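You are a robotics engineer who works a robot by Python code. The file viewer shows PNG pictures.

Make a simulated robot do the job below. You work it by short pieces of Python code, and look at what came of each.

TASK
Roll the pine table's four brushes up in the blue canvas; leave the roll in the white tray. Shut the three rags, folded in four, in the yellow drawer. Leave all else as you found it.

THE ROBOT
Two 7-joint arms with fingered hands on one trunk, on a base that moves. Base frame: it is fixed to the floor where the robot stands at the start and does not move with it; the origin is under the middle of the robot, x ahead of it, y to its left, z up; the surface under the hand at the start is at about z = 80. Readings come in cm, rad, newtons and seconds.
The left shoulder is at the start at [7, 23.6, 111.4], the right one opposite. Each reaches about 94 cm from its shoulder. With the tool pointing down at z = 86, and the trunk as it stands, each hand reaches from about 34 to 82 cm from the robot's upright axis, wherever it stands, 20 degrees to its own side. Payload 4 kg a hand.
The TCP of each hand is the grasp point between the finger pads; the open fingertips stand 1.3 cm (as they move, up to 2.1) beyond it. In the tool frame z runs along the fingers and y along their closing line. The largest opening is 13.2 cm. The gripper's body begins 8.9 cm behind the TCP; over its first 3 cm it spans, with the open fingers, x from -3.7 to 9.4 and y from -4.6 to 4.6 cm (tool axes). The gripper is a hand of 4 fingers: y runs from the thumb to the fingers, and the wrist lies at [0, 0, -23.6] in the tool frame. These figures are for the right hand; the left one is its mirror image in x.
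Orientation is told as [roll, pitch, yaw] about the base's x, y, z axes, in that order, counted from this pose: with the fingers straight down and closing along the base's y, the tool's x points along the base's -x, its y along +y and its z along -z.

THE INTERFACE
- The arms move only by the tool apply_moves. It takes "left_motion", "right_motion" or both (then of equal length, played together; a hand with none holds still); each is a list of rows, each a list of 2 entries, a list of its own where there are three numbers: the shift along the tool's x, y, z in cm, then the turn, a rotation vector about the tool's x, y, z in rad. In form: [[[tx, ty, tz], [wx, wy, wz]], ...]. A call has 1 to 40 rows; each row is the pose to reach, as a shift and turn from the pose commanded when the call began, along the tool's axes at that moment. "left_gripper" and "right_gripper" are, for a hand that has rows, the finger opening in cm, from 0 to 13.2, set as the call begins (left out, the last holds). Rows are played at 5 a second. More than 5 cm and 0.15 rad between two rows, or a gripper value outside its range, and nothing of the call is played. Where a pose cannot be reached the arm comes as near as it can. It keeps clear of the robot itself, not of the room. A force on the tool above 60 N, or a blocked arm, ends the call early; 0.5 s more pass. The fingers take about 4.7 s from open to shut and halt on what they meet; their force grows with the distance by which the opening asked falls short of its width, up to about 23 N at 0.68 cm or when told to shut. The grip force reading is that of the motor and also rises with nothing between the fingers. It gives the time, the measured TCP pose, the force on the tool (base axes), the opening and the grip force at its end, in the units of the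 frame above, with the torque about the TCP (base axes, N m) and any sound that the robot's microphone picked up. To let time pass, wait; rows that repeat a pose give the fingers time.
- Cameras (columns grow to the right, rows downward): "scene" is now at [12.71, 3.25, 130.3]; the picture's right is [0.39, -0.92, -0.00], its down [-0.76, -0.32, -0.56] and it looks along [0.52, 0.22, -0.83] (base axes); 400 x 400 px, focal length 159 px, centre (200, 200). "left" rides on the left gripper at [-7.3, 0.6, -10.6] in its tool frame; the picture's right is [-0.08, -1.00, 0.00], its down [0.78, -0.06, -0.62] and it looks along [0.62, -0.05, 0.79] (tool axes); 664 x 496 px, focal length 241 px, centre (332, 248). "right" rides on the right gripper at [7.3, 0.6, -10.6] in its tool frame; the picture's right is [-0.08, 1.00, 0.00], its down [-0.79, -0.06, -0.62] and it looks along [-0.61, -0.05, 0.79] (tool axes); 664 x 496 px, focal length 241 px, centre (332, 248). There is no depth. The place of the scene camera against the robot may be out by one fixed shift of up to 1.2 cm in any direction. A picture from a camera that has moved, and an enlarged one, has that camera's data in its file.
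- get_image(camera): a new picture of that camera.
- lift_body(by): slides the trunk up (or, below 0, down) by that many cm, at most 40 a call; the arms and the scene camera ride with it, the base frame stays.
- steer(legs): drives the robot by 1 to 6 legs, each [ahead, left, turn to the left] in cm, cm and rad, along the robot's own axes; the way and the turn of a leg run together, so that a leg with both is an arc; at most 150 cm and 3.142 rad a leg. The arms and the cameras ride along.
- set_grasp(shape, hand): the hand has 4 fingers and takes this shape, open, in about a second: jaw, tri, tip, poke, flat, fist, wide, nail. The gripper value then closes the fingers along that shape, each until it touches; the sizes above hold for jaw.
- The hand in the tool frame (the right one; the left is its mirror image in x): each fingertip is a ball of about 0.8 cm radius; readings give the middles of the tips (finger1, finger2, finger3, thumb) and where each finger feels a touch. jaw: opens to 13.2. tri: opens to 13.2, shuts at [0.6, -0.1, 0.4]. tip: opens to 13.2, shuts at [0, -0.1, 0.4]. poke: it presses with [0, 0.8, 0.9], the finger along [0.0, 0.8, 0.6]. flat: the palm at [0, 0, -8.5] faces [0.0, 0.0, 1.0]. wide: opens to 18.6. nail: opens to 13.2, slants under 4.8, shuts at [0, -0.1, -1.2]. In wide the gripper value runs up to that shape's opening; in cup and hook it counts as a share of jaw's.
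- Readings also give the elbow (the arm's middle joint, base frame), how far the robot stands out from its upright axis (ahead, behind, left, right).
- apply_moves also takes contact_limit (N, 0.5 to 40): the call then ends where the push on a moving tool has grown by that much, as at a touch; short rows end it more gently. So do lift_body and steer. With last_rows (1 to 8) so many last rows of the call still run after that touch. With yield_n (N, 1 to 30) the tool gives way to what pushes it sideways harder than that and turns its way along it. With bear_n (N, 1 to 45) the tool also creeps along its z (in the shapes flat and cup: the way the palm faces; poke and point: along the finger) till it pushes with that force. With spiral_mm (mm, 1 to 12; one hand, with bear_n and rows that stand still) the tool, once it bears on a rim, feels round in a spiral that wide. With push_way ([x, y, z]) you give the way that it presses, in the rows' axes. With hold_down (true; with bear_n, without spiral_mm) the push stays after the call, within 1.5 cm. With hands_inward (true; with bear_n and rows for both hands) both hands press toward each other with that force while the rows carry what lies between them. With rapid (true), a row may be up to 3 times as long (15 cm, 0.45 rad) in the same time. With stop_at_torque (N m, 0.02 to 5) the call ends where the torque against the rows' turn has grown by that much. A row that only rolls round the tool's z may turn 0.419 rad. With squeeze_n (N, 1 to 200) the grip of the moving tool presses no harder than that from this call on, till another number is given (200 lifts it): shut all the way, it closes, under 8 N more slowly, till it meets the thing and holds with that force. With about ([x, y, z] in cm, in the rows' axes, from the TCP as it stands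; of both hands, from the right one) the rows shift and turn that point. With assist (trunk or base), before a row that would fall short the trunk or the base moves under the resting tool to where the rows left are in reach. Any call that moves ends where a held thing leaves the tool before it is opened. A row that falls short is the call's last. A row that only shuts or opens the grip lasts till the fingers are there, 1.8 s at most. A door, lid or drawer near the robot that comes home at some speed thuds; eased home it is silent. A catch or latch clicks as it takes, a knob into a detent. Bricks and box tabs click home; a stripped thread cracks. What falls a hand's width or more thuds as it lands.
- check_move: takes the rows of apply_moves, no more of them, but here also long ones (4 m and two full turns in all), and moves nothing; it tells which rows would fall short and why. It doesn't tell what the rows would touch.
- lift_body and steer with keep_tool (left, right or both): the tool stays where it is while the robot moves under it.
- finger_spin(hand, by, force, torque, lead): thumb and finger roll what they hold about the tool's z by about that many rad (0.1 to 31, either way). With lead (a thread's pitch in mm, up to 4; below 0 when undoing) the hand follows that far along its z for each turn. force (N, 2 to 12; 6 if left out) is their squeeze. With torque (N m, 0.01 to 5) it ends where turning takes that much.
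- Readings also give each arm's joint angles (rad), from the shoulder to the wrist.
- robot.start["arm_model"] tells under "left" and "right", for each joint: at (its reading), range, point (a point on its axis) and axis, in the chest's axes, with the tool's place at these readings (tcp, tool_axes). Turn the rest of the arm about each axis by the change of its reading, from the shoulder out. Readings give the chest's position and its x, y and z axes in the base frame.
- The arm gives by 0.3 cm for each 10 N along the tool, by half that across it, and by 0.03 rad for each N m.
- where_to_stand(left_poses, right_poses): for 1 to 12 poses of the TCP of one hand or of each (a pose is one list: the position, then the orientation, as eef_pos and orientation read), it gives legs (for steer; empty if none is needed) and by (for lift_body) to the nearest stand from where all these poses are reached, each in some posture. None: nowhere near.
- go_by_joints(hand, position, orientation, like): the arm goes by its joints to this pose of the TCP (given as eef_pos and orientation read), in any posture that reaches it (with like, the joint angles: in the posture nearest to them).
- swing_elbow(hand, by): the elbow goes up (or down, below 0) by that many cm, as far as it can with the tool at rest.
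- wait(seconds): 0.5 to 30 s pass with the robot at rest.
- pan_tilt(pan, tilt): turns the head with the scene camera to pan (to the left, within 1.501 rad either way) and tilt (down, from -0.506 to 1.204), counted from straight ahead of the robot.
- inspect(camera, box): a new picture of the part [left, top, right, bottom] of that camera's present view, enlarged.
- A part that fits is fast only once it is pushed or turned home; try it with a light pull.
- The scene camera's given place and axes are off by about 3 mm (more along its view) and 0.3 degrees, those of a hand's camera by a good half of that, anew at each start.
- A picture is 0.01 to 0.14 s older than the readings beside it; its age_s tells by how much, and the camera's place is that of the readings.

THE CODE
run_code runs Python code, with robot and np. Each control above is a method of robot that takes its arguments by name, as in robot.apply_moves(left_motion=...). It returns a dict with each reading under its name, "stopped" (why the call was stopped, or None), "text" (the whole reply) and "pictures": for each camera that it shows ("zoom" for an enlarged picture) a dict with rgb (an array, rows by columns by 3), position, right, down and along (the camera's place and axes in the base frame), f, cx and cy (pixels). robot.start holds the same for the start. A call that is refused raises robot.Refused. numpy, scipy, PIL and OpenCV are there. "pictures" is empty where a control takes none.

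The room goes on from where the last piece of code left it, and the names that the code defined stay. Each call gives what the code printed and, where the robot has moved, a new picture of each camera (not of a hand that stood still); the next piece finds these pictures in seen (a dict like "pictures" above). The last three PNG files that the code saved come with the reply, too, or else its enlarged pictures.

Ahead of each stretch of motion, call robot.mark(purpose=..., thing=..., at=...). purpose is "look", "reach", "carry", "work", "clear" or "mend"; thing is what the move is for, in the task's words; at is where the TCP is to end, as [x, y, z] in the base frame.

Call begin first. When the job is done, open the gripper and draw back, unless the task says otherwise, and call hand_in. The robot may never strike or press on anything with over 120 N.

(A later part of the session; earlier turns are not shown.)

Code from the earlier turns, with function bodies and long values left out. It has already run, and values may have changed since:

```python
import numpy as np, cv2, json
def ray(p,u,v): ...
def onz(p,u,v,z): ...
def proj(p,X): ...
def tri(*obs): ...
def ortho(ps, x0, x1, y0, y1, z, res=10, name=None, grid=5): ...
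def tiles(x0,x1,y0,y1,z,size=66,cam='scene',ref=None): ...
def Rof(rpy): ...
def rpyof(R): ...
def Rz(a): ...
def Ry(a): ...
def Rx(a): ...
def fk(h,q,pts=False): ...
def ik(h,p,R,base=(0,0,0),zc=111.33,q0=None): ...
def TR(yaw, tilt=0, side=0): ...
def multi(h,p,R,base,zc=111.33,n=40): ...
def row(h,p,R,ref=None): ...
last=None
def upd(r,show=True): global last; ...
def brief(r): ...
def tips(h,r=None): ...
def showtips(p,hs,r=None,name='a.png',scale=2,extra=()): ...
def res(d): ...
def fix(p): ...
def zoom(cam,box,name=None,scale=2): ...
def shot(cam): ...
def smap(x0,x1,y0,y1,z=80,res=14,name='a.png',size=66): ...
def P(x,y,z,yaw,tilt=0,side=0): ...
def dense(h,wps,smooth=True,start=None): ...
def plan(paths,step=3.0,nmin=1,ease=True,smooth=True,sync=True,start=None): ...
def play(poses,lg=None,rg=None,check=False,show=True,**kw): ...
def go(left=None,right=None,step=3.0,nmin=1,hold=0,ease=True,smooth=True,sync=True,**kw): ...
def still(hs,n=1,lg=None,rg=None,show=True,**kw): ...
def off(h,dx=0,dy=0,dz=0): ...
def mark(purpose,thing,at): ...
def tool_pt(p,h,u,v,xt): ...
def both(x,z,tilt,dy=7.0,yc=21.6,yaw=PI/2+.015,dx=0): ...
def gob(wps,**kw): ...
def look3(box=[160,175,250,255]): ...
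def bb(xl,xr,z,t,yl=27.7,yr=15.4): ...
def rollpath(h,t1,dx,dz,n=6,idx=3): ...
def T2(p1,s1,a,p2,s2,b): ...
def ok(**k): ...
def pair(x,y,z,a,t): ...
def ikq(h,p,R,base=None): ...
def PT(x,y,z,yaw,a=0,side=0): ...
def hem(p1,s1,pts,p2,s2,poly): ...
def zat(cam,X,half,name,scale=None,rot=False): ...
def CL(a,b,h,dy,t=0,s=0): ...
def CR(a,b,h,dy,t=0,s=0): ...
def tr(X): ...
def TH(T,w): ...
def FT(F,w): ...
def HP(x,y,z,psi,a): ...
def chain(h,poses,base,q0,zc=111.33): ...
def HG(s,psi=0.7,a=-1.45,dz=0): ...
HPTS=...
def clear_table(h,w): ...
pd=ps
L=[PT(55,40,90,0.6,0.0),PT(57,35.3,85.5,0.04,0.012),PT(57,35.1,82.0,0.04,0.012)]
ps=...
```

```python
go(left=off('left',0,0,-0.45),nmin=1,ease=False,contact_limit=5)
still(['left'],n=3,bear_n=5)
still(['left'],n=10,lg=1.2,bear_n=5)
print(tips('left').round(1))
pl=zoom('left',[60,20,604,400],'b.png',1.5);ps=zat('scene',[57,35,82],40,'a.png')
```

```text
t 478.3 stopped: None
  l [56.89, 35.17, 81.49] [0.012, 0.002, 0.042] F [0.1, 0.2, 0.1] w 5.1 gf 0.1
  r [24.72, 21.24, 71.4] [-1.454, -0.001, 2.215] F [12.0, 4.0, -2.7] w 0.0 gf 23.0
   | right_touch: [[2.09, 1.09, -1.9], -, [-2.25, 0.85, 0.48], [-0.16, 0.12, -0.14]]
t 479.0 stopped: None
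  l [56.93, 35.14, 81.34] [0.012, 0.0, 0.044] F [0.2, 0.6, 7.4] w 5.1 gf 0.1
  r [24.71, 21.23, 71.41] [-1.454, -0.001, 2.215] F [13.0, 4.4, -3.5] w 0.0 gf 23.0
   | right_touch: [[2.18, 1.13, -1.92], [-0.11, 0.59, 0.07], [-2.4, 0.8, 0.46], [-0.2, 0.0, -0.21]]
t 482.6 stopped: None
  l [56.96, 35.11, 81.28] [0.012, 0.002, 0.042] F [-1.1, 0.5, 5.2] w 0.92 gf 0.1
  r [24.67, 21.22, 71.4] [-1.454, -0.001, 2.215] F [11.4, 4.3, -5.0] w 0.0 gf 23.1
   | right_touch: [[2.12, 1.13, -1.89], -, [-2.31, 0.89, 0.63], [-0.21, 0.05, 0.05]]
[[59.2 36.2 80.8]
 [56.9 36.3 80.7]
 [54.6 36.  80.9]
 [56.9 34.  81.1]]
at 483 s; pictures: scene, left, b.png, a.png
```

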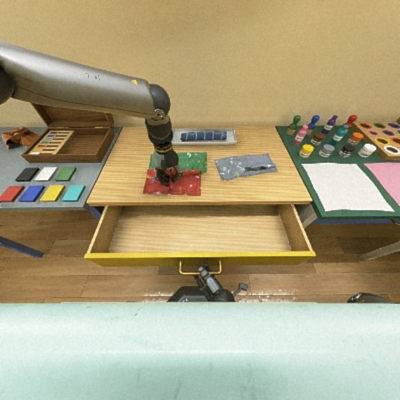

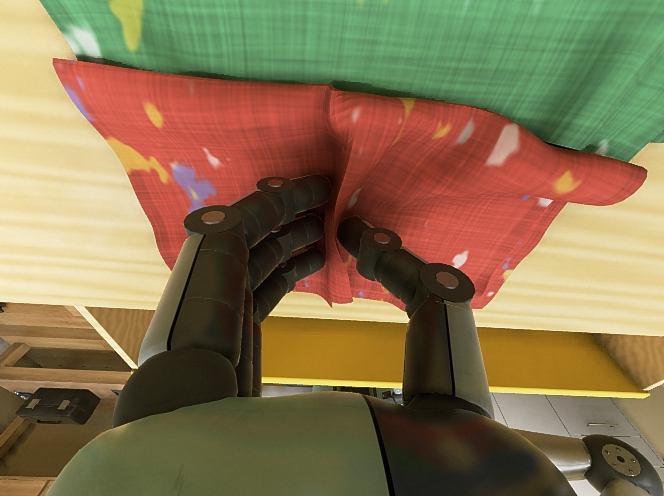

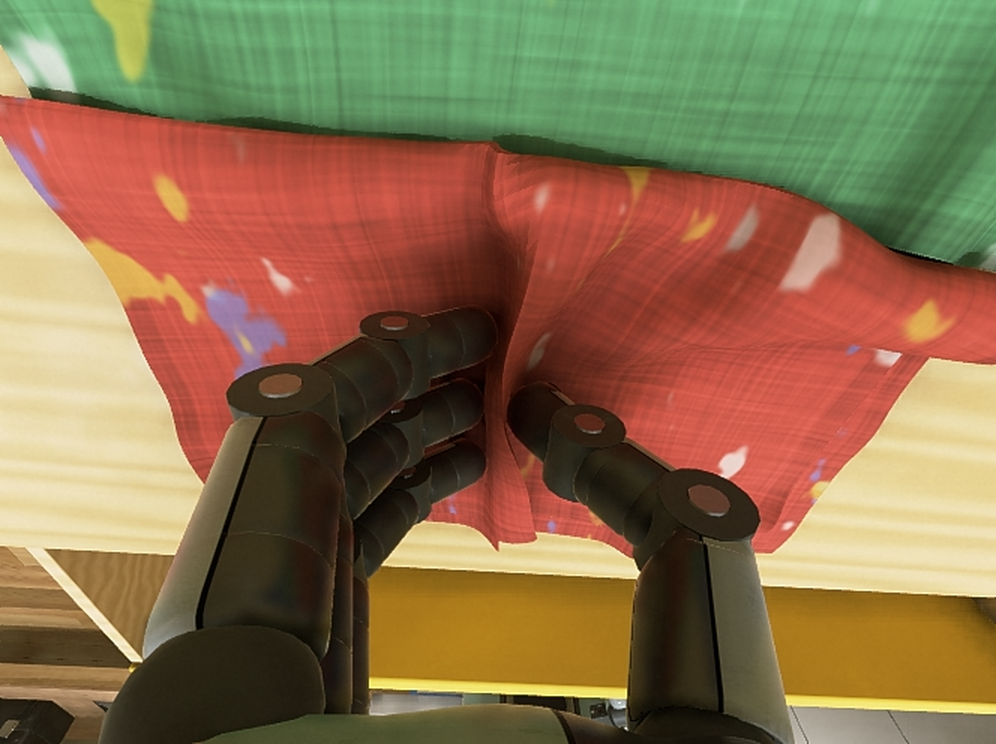

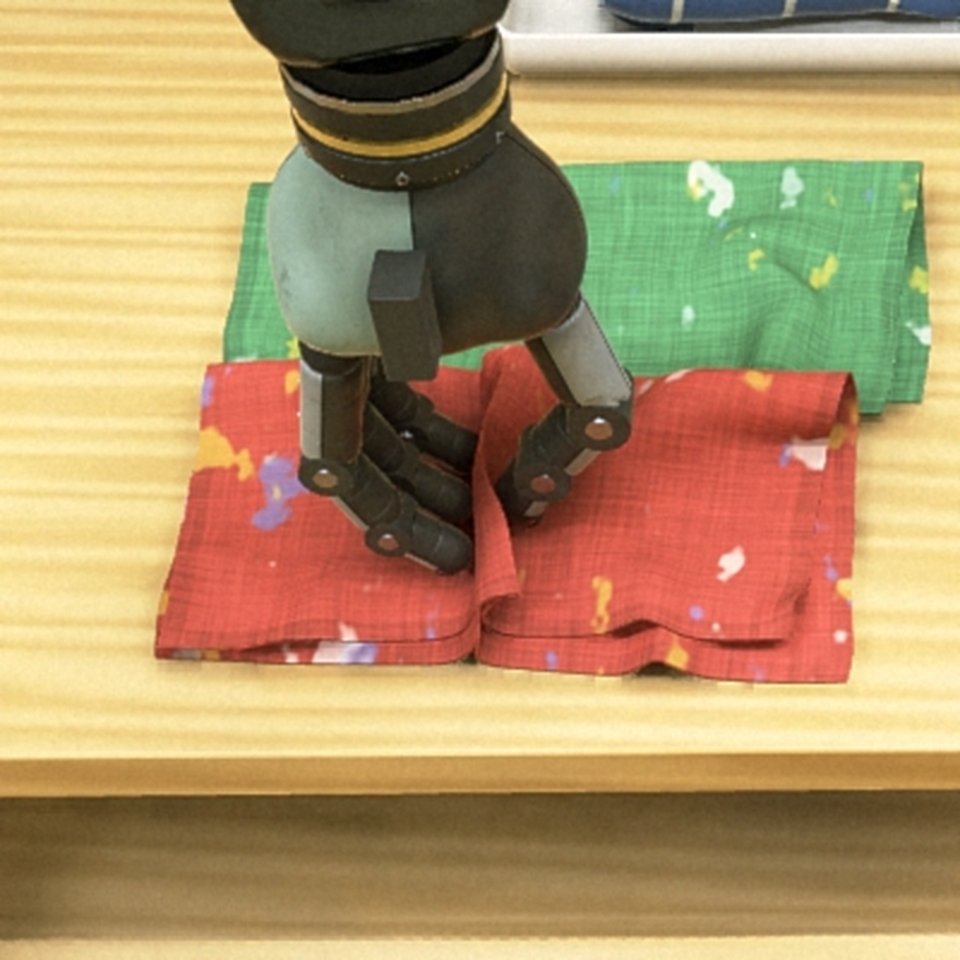

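```python
ps=zat('scene',[52,34.5,81],11,'a.png');pl=zoom('left',[270,170,400,330],'b.png',1.5)
```

```text
at 483 s; pictures: a.png, b.png
```

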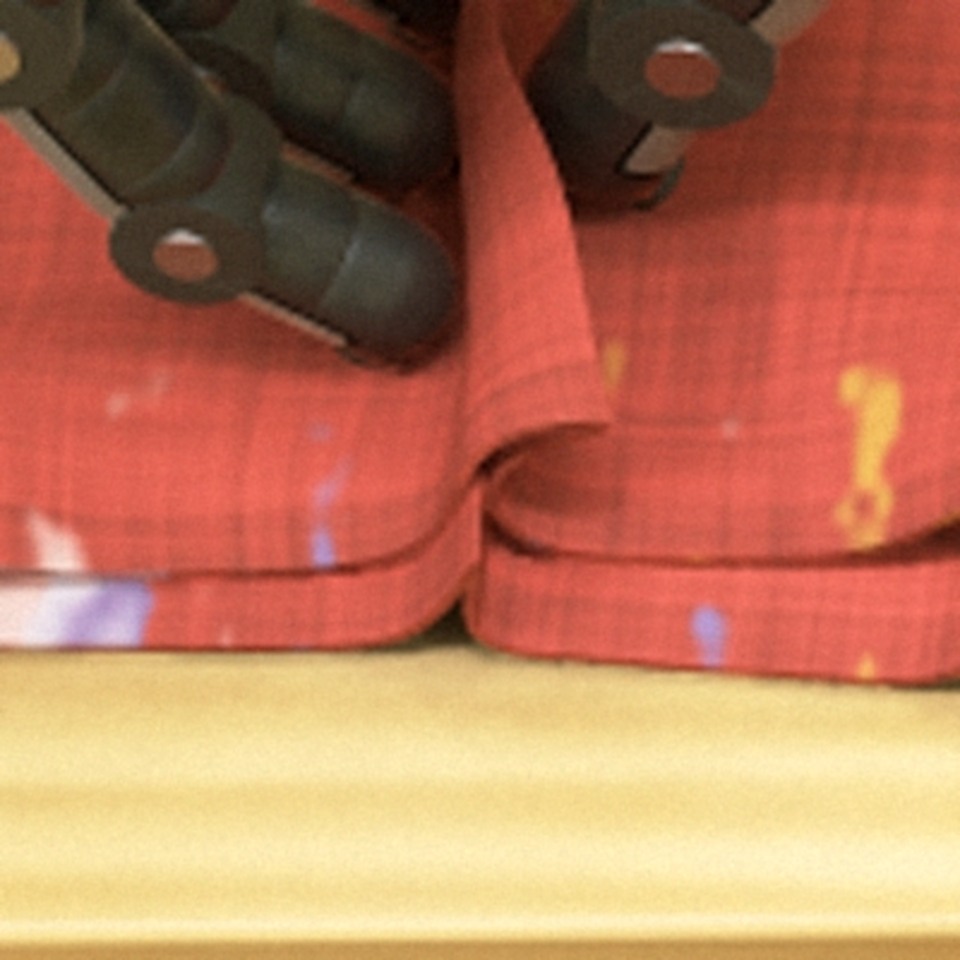

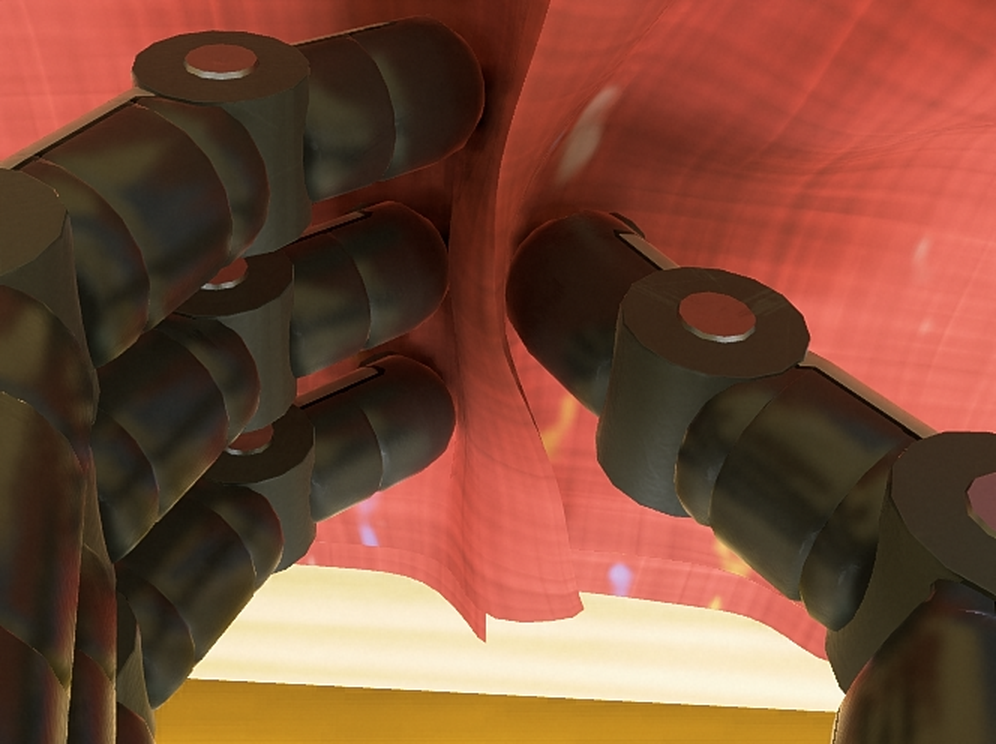

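```python
hem(pl,1.5,[(485,641)],ps,2.4,[(478,480),(478,600)])
r=still(['left'],n=4,lg=0.3,squeeze_n=12,bear_n=3)
mark('carry','red rag',[56,35,96])
go(left=[PT(56.9,35.1,83,0.04,0.012),PT(56.5,35.1,87,0.04,0.0)],step=1.3)
pl=zoom('left',[60,20,604,400],'b.png',1.5);ps=zat('scene',[56,35,84],40,'a.png')
```

```text
(485, 641) [478. 480.] [51.34 34.36 81.84] 0.02
t 484.1 stopped: None
  l [56.95, 35.17, 81.26] [0.014, 0.002, 0.044] F [-0.6, 0.2, 4.4] w 0.44 gf 6.8
  r [24.66, 21.22, 71.4] [-1.454, -0.001, 2.215] F [11.1, 4.4, -4.9] w 0.0 gf 22.7
   | right_touch: [[2.17, 1.09, -1.89], -, [-2.28, 0.94, 0.6], [-0.16, 0.14, -0.03]]
t 485.9 stopped: None
  l [56.43, 35.09, 86.85] [0.004, 0.002, 0.033] F [0.2, 0.3, -0.4] w 0.03 gf 0.1
  r [24.66, 21.22, 71.4] [-1.454, -0.001, 2.215] F [10.9, 4.4, -4.6] w 0.0 gf 23.1
   | right_touch: [[2.12, 1.02, -1.9], -, [-2.3, 0.92, 0.6], [-0.32, 0.12, 0.04]]
at 486 s; pictures: scene, left, b.png, a.png
```

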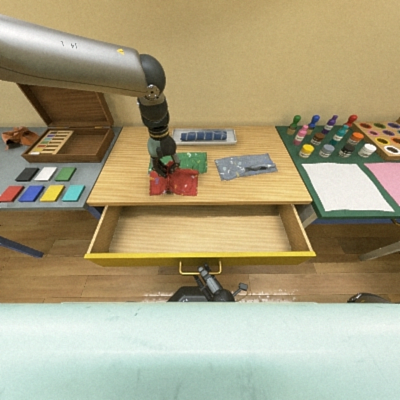

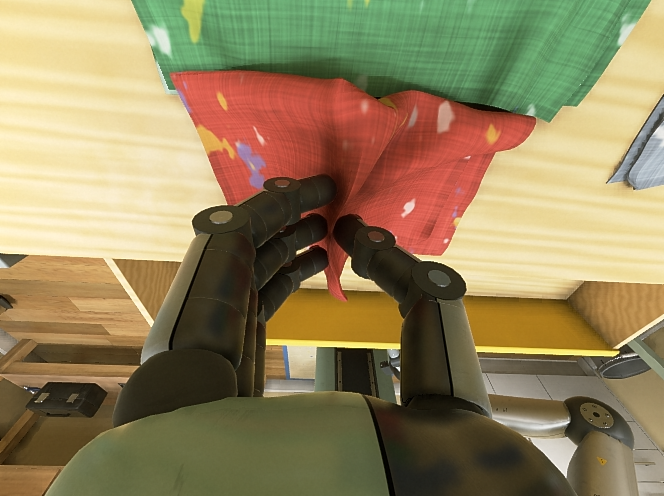

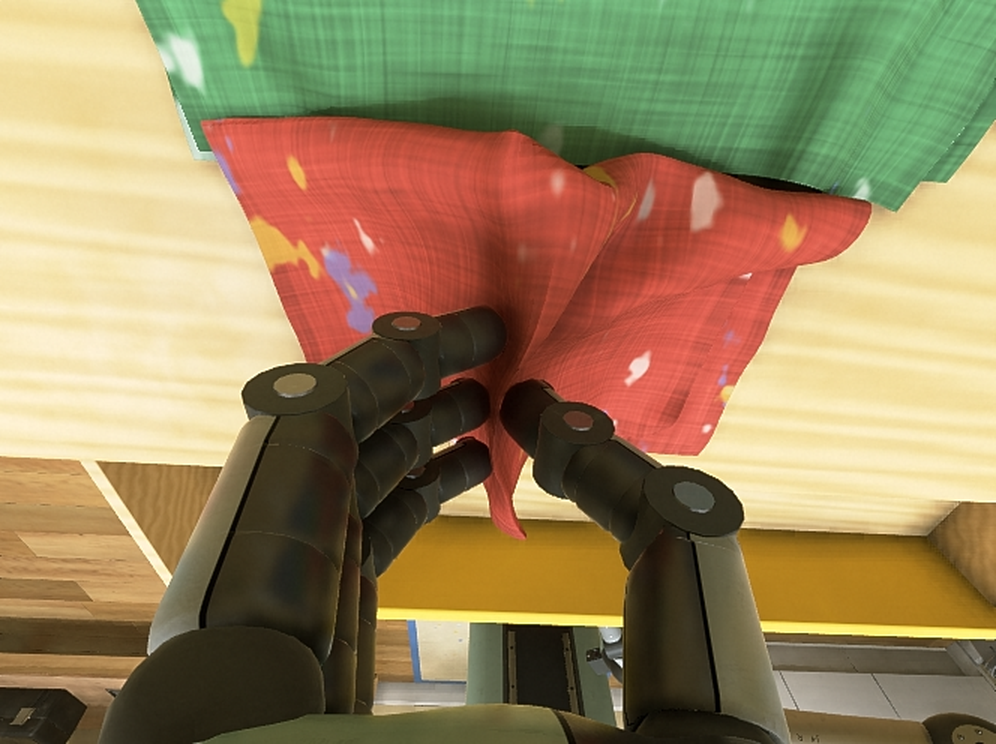

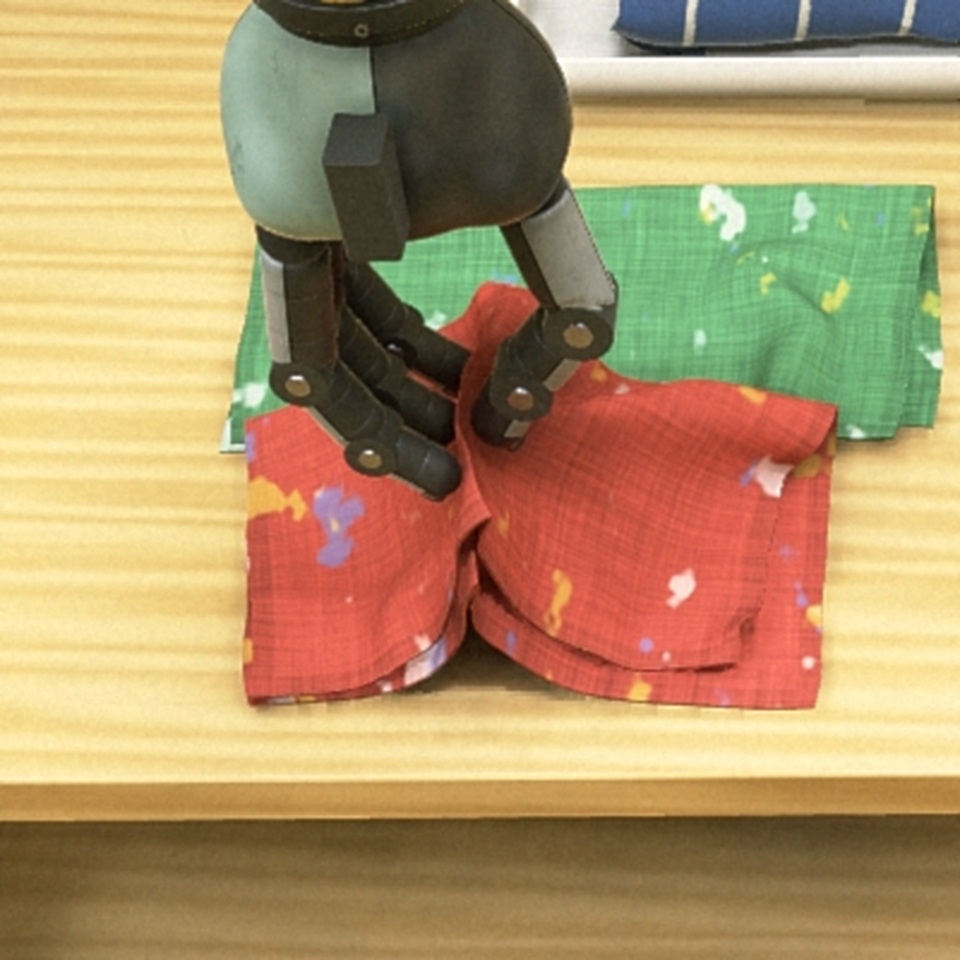

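```python
p2=zat('scene',[53,35,85],14,'a.png');pl=zoom('left',[270,170,400,330],'b.png',1.5)
for uv in[(473,597),(490,520)]:
    o,d=ray(ps,uv[0]/2.4,uv[1]/2.4);print([(o+d*(x-o[0])/d[0]).round(1) for x in(50.5,51.5,52.5)])
print(tips('left').round(2))
```

```text
[array([50.5, 34.4, 84.8]), array([51.5, 34.7, 83.6]), array([52.5, 35.1, 82.4])]
[array([50.5, 33.3, 88.4]), array([51.5, 33.6, 87.3]), array([52.5, 33.9, 86.1])]
[[58.71 35.82 86.33]
 [56.39 35.97 86.4 ]
 [54.17 35.7  86.35]
 [56.46 34.07 86.44]]
at 486 s; pictures: a.png, b.png
```

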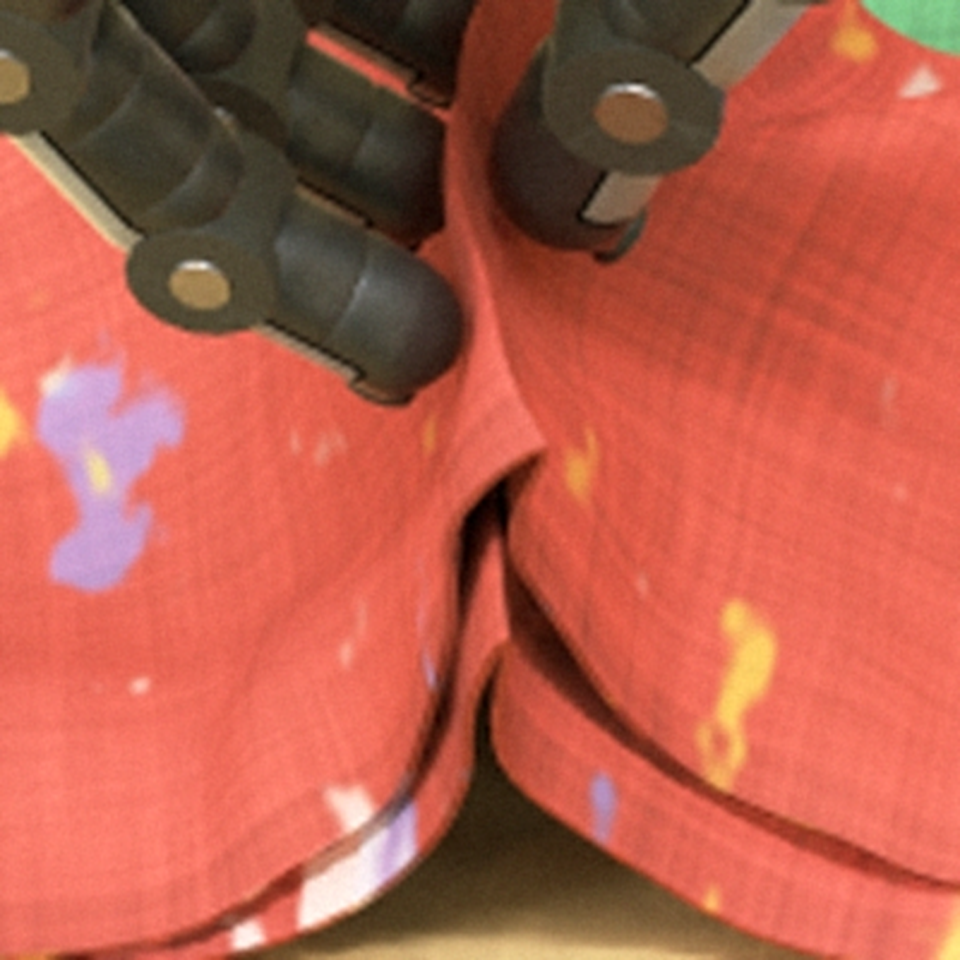

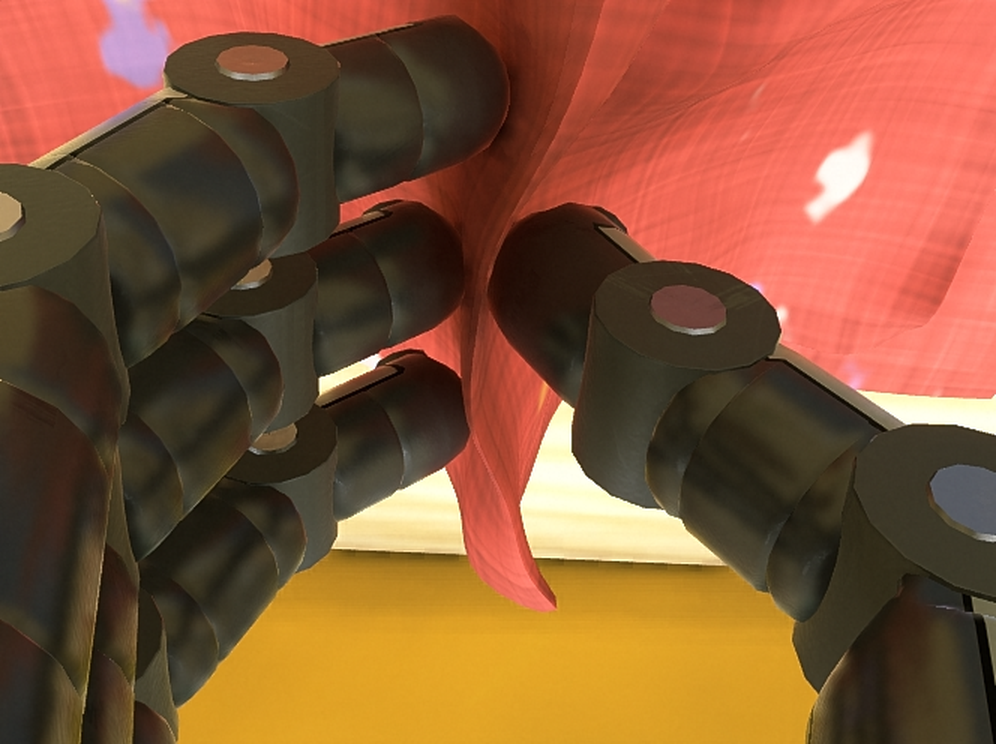

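```python
mark('mend','red rag',[56.6,34.8,81.4])
go(left=PT(56.6,35.0,85.2,0.04,0.03),step=1.2,ease=False)
go(left=[PT(56.6,34.8,84.2,0.04,0.04),PT(56.6,34.7,81.7,0.04,0.045)],step=0.8,lg=2.8,contact_limit=6)
print(tips('left').round(1))
pl=zoom('left',[60,20,604,400],'b.png',1.5);ps=zat('scene',[56,35,82],34,'a.png')
```

```text
t 486.8 stopped: None
  l [56.61, 35.0, 85.19] [0.021, -0.004, 0.042] F [0.2, 0.3, 0.2] w 0.03 gf 0.8
  r [24.66, 21.22, 71.4] [-1.454, -0.001, 2.215] F [10.8, 4.1, -4.7] w 0.0 gf 23.7
   | right_touch: [[2.08, 1.13, -1.96], -, [-2.29, 0.91, 0.58], [-0.19, 0.14, -0.03]]
t 488.9 stopped: None
  l [56.67, 34.66, 81.65] [0.051, 0.003, 0.042] F [0.2, 0.0, 0.3] w 2.82 gf 0.0
  r [24.65, 21.22, 71.4] [-1.454, -0.001, 2.216] F [10.6, 4.4, -4.1] w 0.0 gf 22.8
   | right_touch: [[2.07, 1.1, -1.96], -, [-2.33, 0.92, 0.56], [-0.17, 0.08, 0.0]]
[[58.9 37.  81.2]
 [56.5 36.9 81.3]
 [54.3 36.8 81.2]
 [56.8 32.3 81.1]]
at 489 s; pictures: scene, left, b.png, a.png
```

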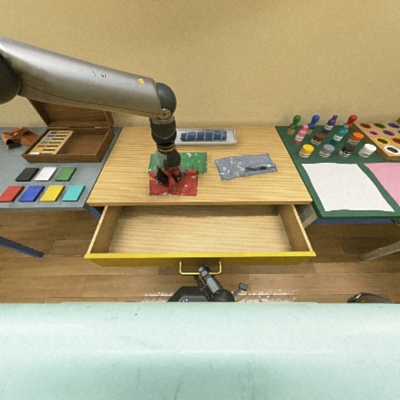

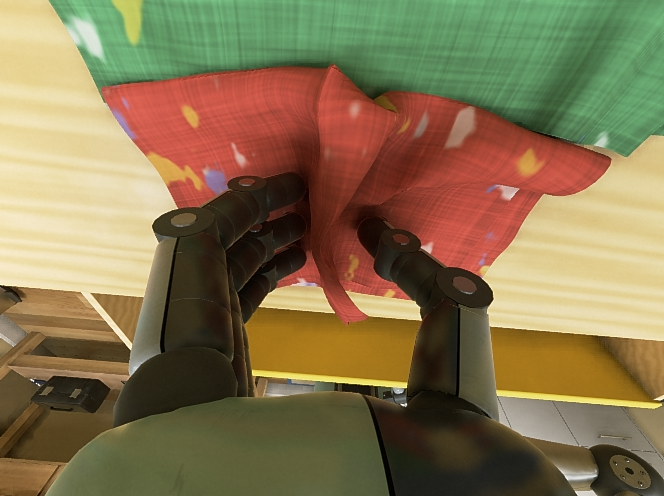

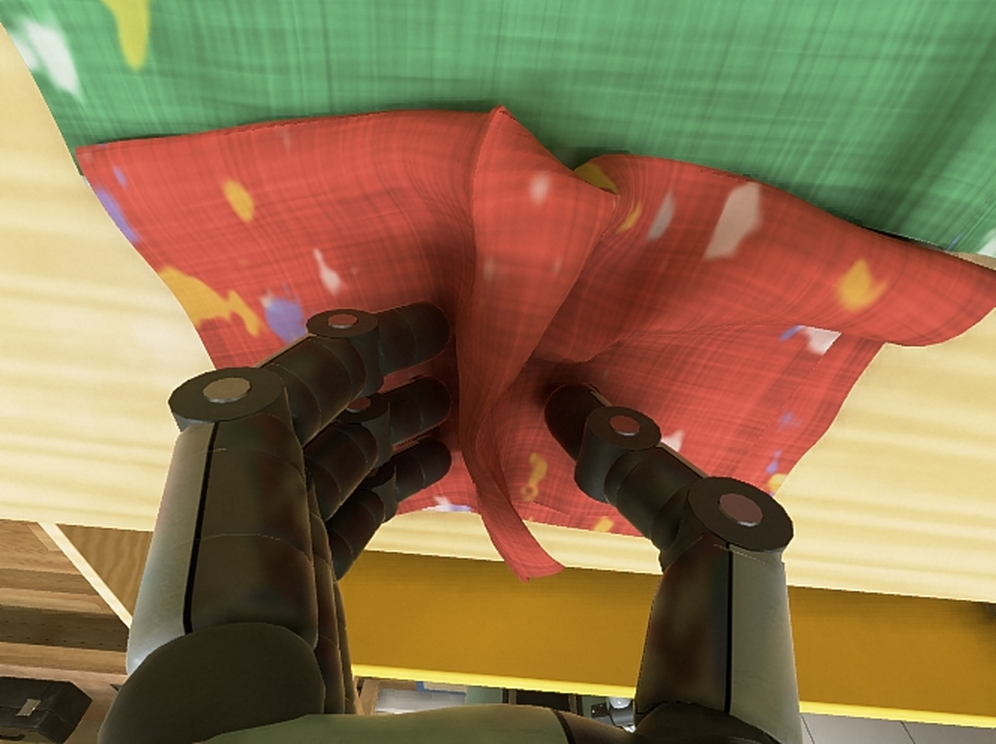

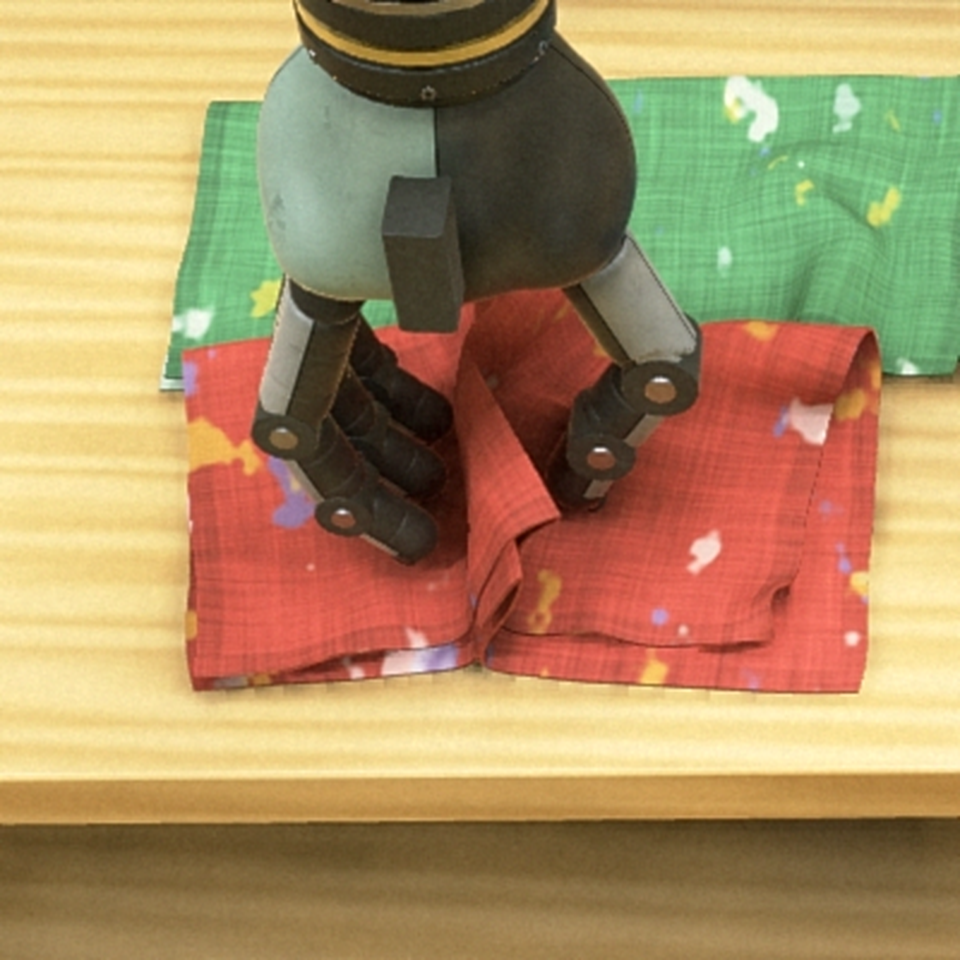

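```python
go(left=PT(56.7,34.85,81.6,0.04,0.02),nmin=2,hold=5,ease=False,lg=0,squeeze_n=13)
print(tips('left').round(2))
L=[PT(56.4,34.9,85,0.04,0.0),PT(54.5,35.5,91,0.04,0.0),PT(50,38,95,0.04,0,0.05)]
if last['left_gripper_force']>6 and ok(left=L):
    mark('carry','red rag',[38,36,69])
    go(left=L,step=1.8)
    print(tips('left').round(2))
pl=zoom('left',[130,20,534,360],'b.png',1.5);ps=zat('scene',[50,38,89],40,'a.png')
```

```text
t 490.7 stopped: None
  l [56.63, 34.91, 81.65] [0.021, -0.002, 0.042] F [0.3, 0.4, 0.9] w 0.0 gf 0.1
  r [24.64, 21.22, 71.4] [-1.454, -0.001, 2.216] F [10.1, 4.1, -4.2] w 0.0 gf 22.7
   | right_touch: [[2.04, 1.06, -1.87], -, [-2.24, 0.93, 0.6], [-0.23, 0.13, 0.05]]
[[58.87 35.54 81.13]
 [56.55 35.89 80.98]
 [54.39 35.08 81.02]
 [56.61 33.82 81.13]]
at 491 s; pictures: scene, left, b.png, a.png
```

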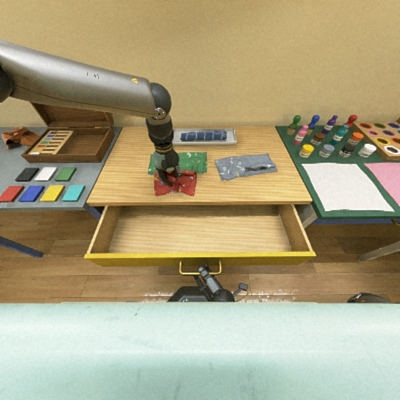

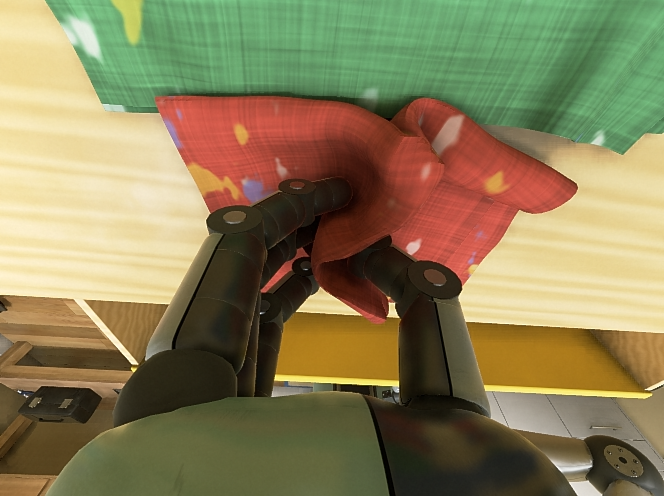

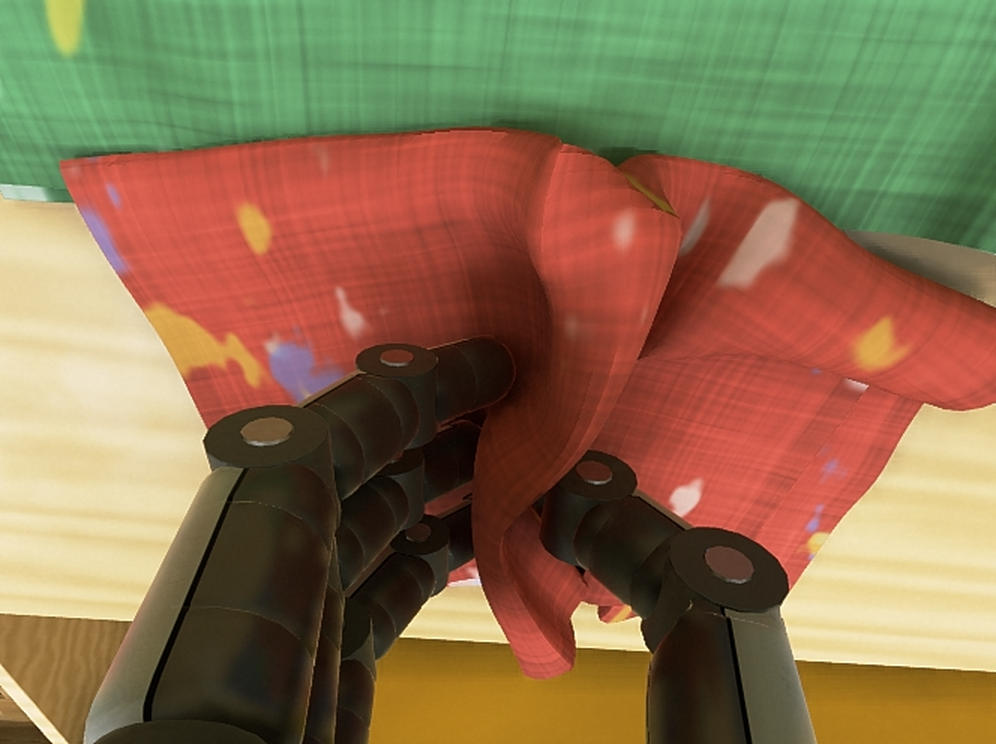

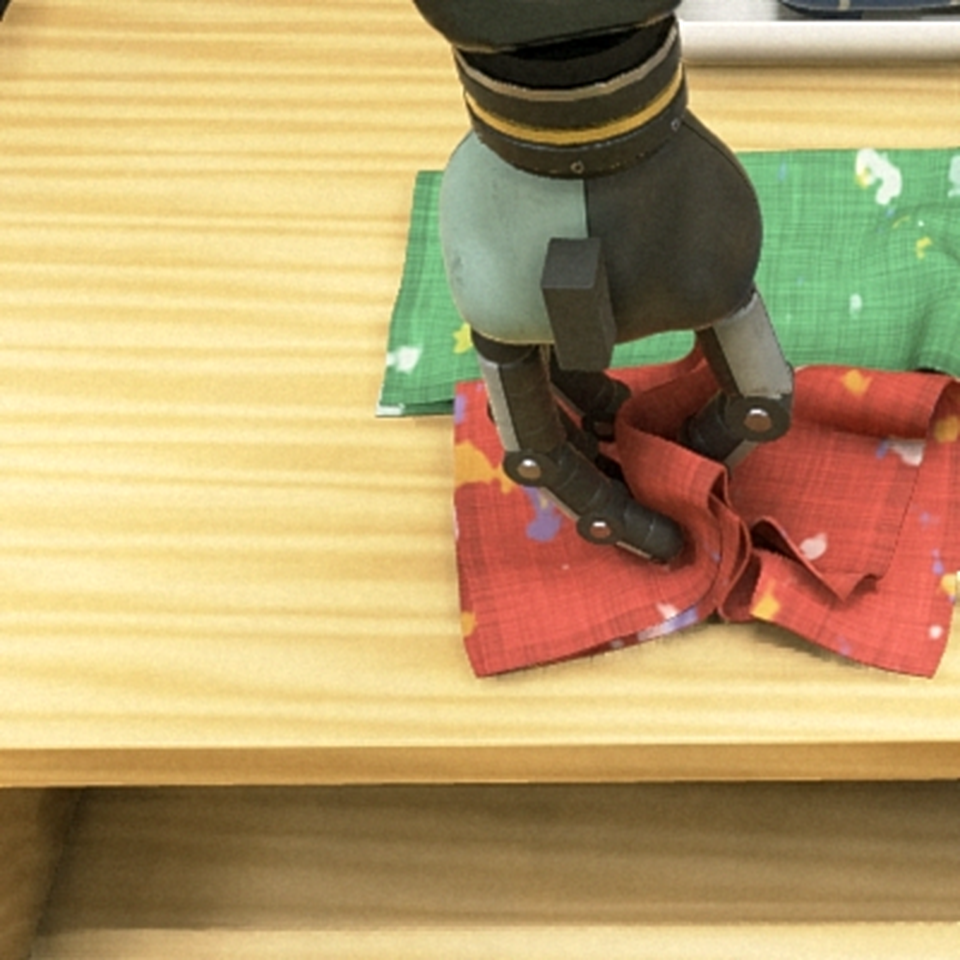

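```python
if ok(left=L):
    mark('carry','red rag',[38,36,69])
    go(left=L,step=1.8)
    print(tips('left').round(2))
pl=zoom('left',[130,20,534,360],'b.png',1.5);ps=zat('scene',[50,38,89],40,'a.png');
```

```text
t 494.4 stopped: None
  l [49.98, 38.09, 94.97] [-0.002, -0.051, 0.037] F [0.5, 0.2, -0.3] w 0.0 gf 13.2
  r [24.63, 21.22, 71.4] [-1.452, 0.0, 2.216] F [9.6, 3.8, -3.9] w 0.0 gf 22.7
   | right_touch: [[2.06, 1.1, -1.86], -, [-2.31, 0.81, 0.62], [-0.25, 0.04, -0.01]]
[[52.28 37.92 94.87]
 [50.02 39.31 94.3 ]
 [47.7  37.33 94.68]
 [50.03 37.38 94.67]]
at 495 s; pictures: scene, left, b.png, a.png
```

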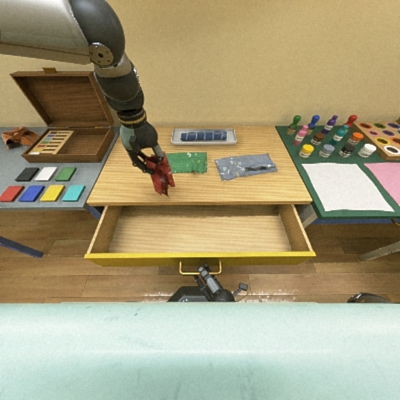

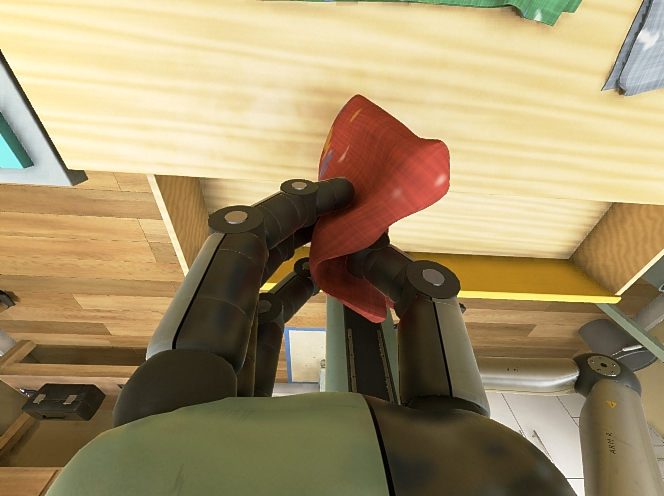

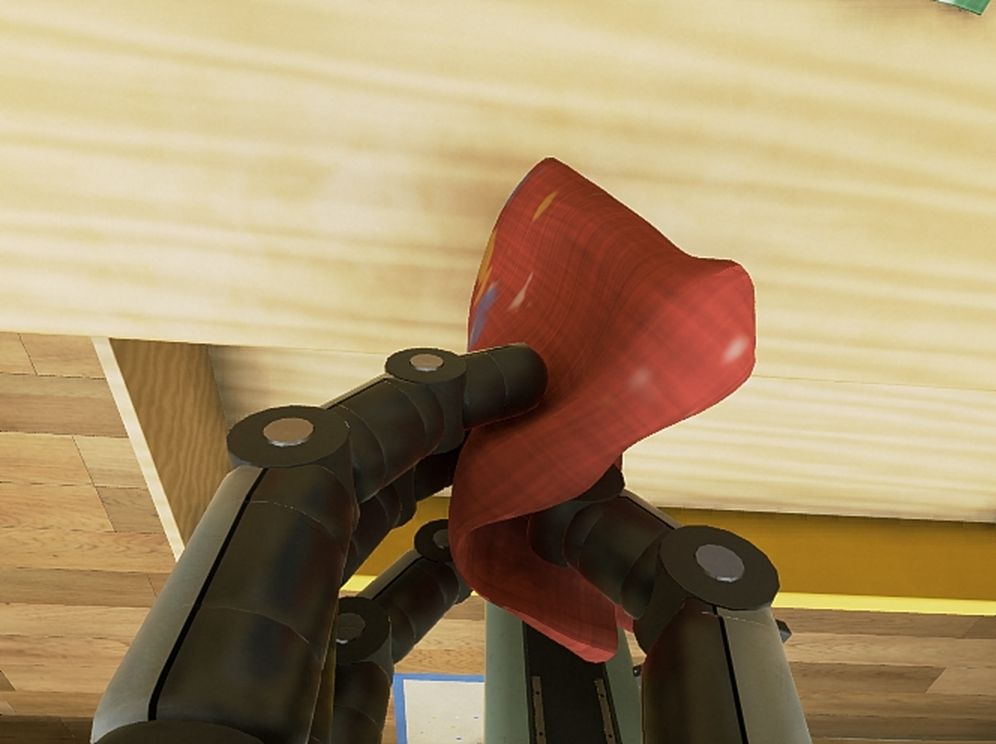

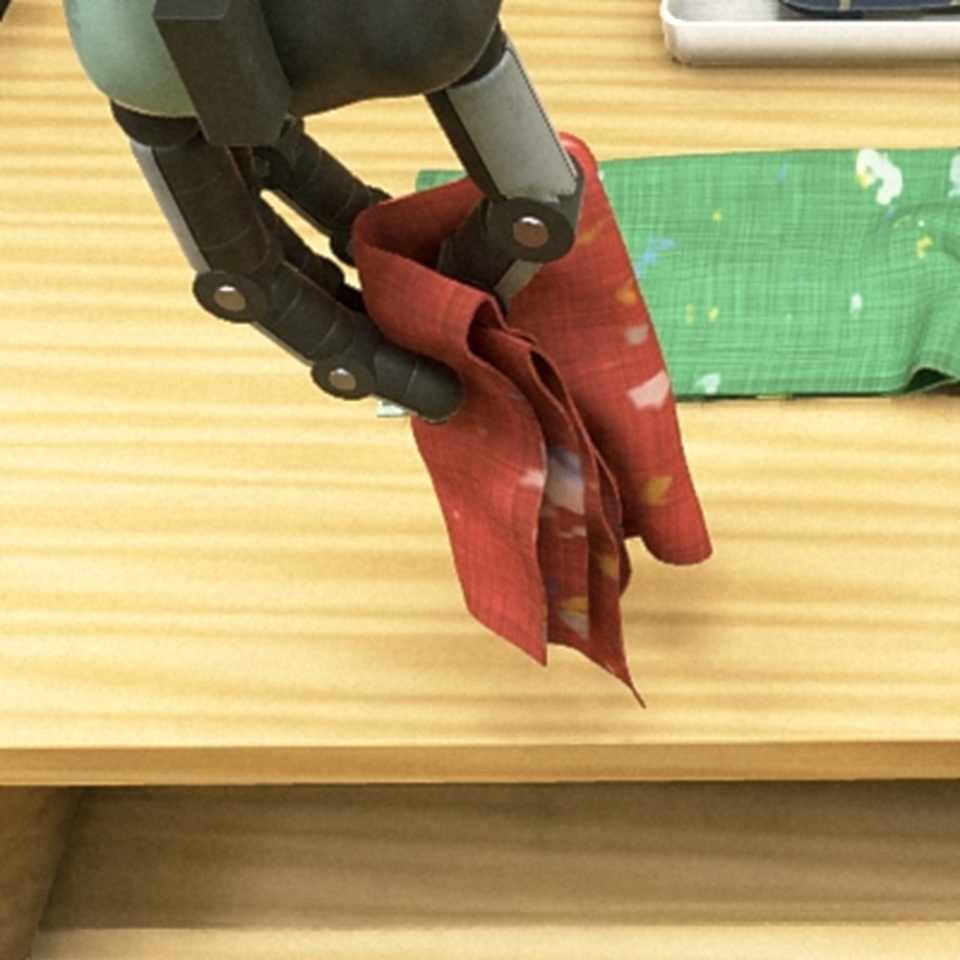

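```python
y1=0.047
L=[PT(41,31,93.5,y1,0,0.1),PT(38,27,86,y1,-0.05,0.2),PT(37.8,27.5,80.5,y1,-0.1,0.22),PT(37.7,30.5,77.8,y1,-0.18,0.22),PT(37.5,34.8,74.8,y1,-0.3,0.22),PT(37.3,39,71.8,y1,-0.42,0.22),PT(37.2,42,69.6,y1,-0.5,0.22)]
def clear_dr(h,w,open_=24):
    ps_=plan({h:w},2.0)[h];wt=wp=ww=wf=99
    for p,R in ps_:
        Q=np.vstack([HPTS,[[-5.5,0,-10],[-5.5,0,-14],[0,4.6,-12],[0,-4.6,-12]]])*[1 if h=='right' else -1,1,1]@R.T+p
        e=Q[:,0]-(47.65-0.047*(Q[:,1]-22.5))
        wt=min(wt,np.hypot(np.minimum(e,0),np.maximum(np.maximum(77.7-Q[:,2],Q[:,2]-79.9),0)).min())
        f=e+18.3
        wp=min(wp,np.hypot(np.maximum(f,0),np.maximum(Q[:,2]-77.3,0)).min())
        g=np.minimum(58.3-Q[:,1],Q[:,1]+14.3)
        ww=min(ww,np.hypot(np.maximum(g,0),np.maximum(Q[:,2]-76.8,0)).min());wf=min(wf,(Q[:,2]-66.5).min())
    return [round(float(x),1) for x in(wt,wp,ww,wf)]
c=clear_dr('left',L);print(c)
if min(c)>0.7 and ok(left=L):
    go(left=L,step=1.8,contact_limit=None) if False else go(left=L,step=1.8)
    pl=zoom('left',[130,20,604,400],'b.png',1.5);ps=zat('scene',[38,38,68],36,'a.png')
```

```text
[2.3, 1.2, 6.8, 2.2]
t 501.4 stopped: None
  l [37.26, 41.81, 69.62] [-0.513, -0.193, 0.157] F [0.1, 0.6, -0.2] w 0.0 gf 12.9
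  r [24.62, 21.22, 71.4] [-1.452, 0.0, 2.216] F [9.3, 2.9, -4.0] w 0.0 gf 22.9
   | right_touch: [[2.06, 1.09, -1.98], -, [-2.3, 0.92, 0.58], [-0.2, 0.09, 0.04]]
at 502 s; pictures: scene, left, b.png, a.png
```

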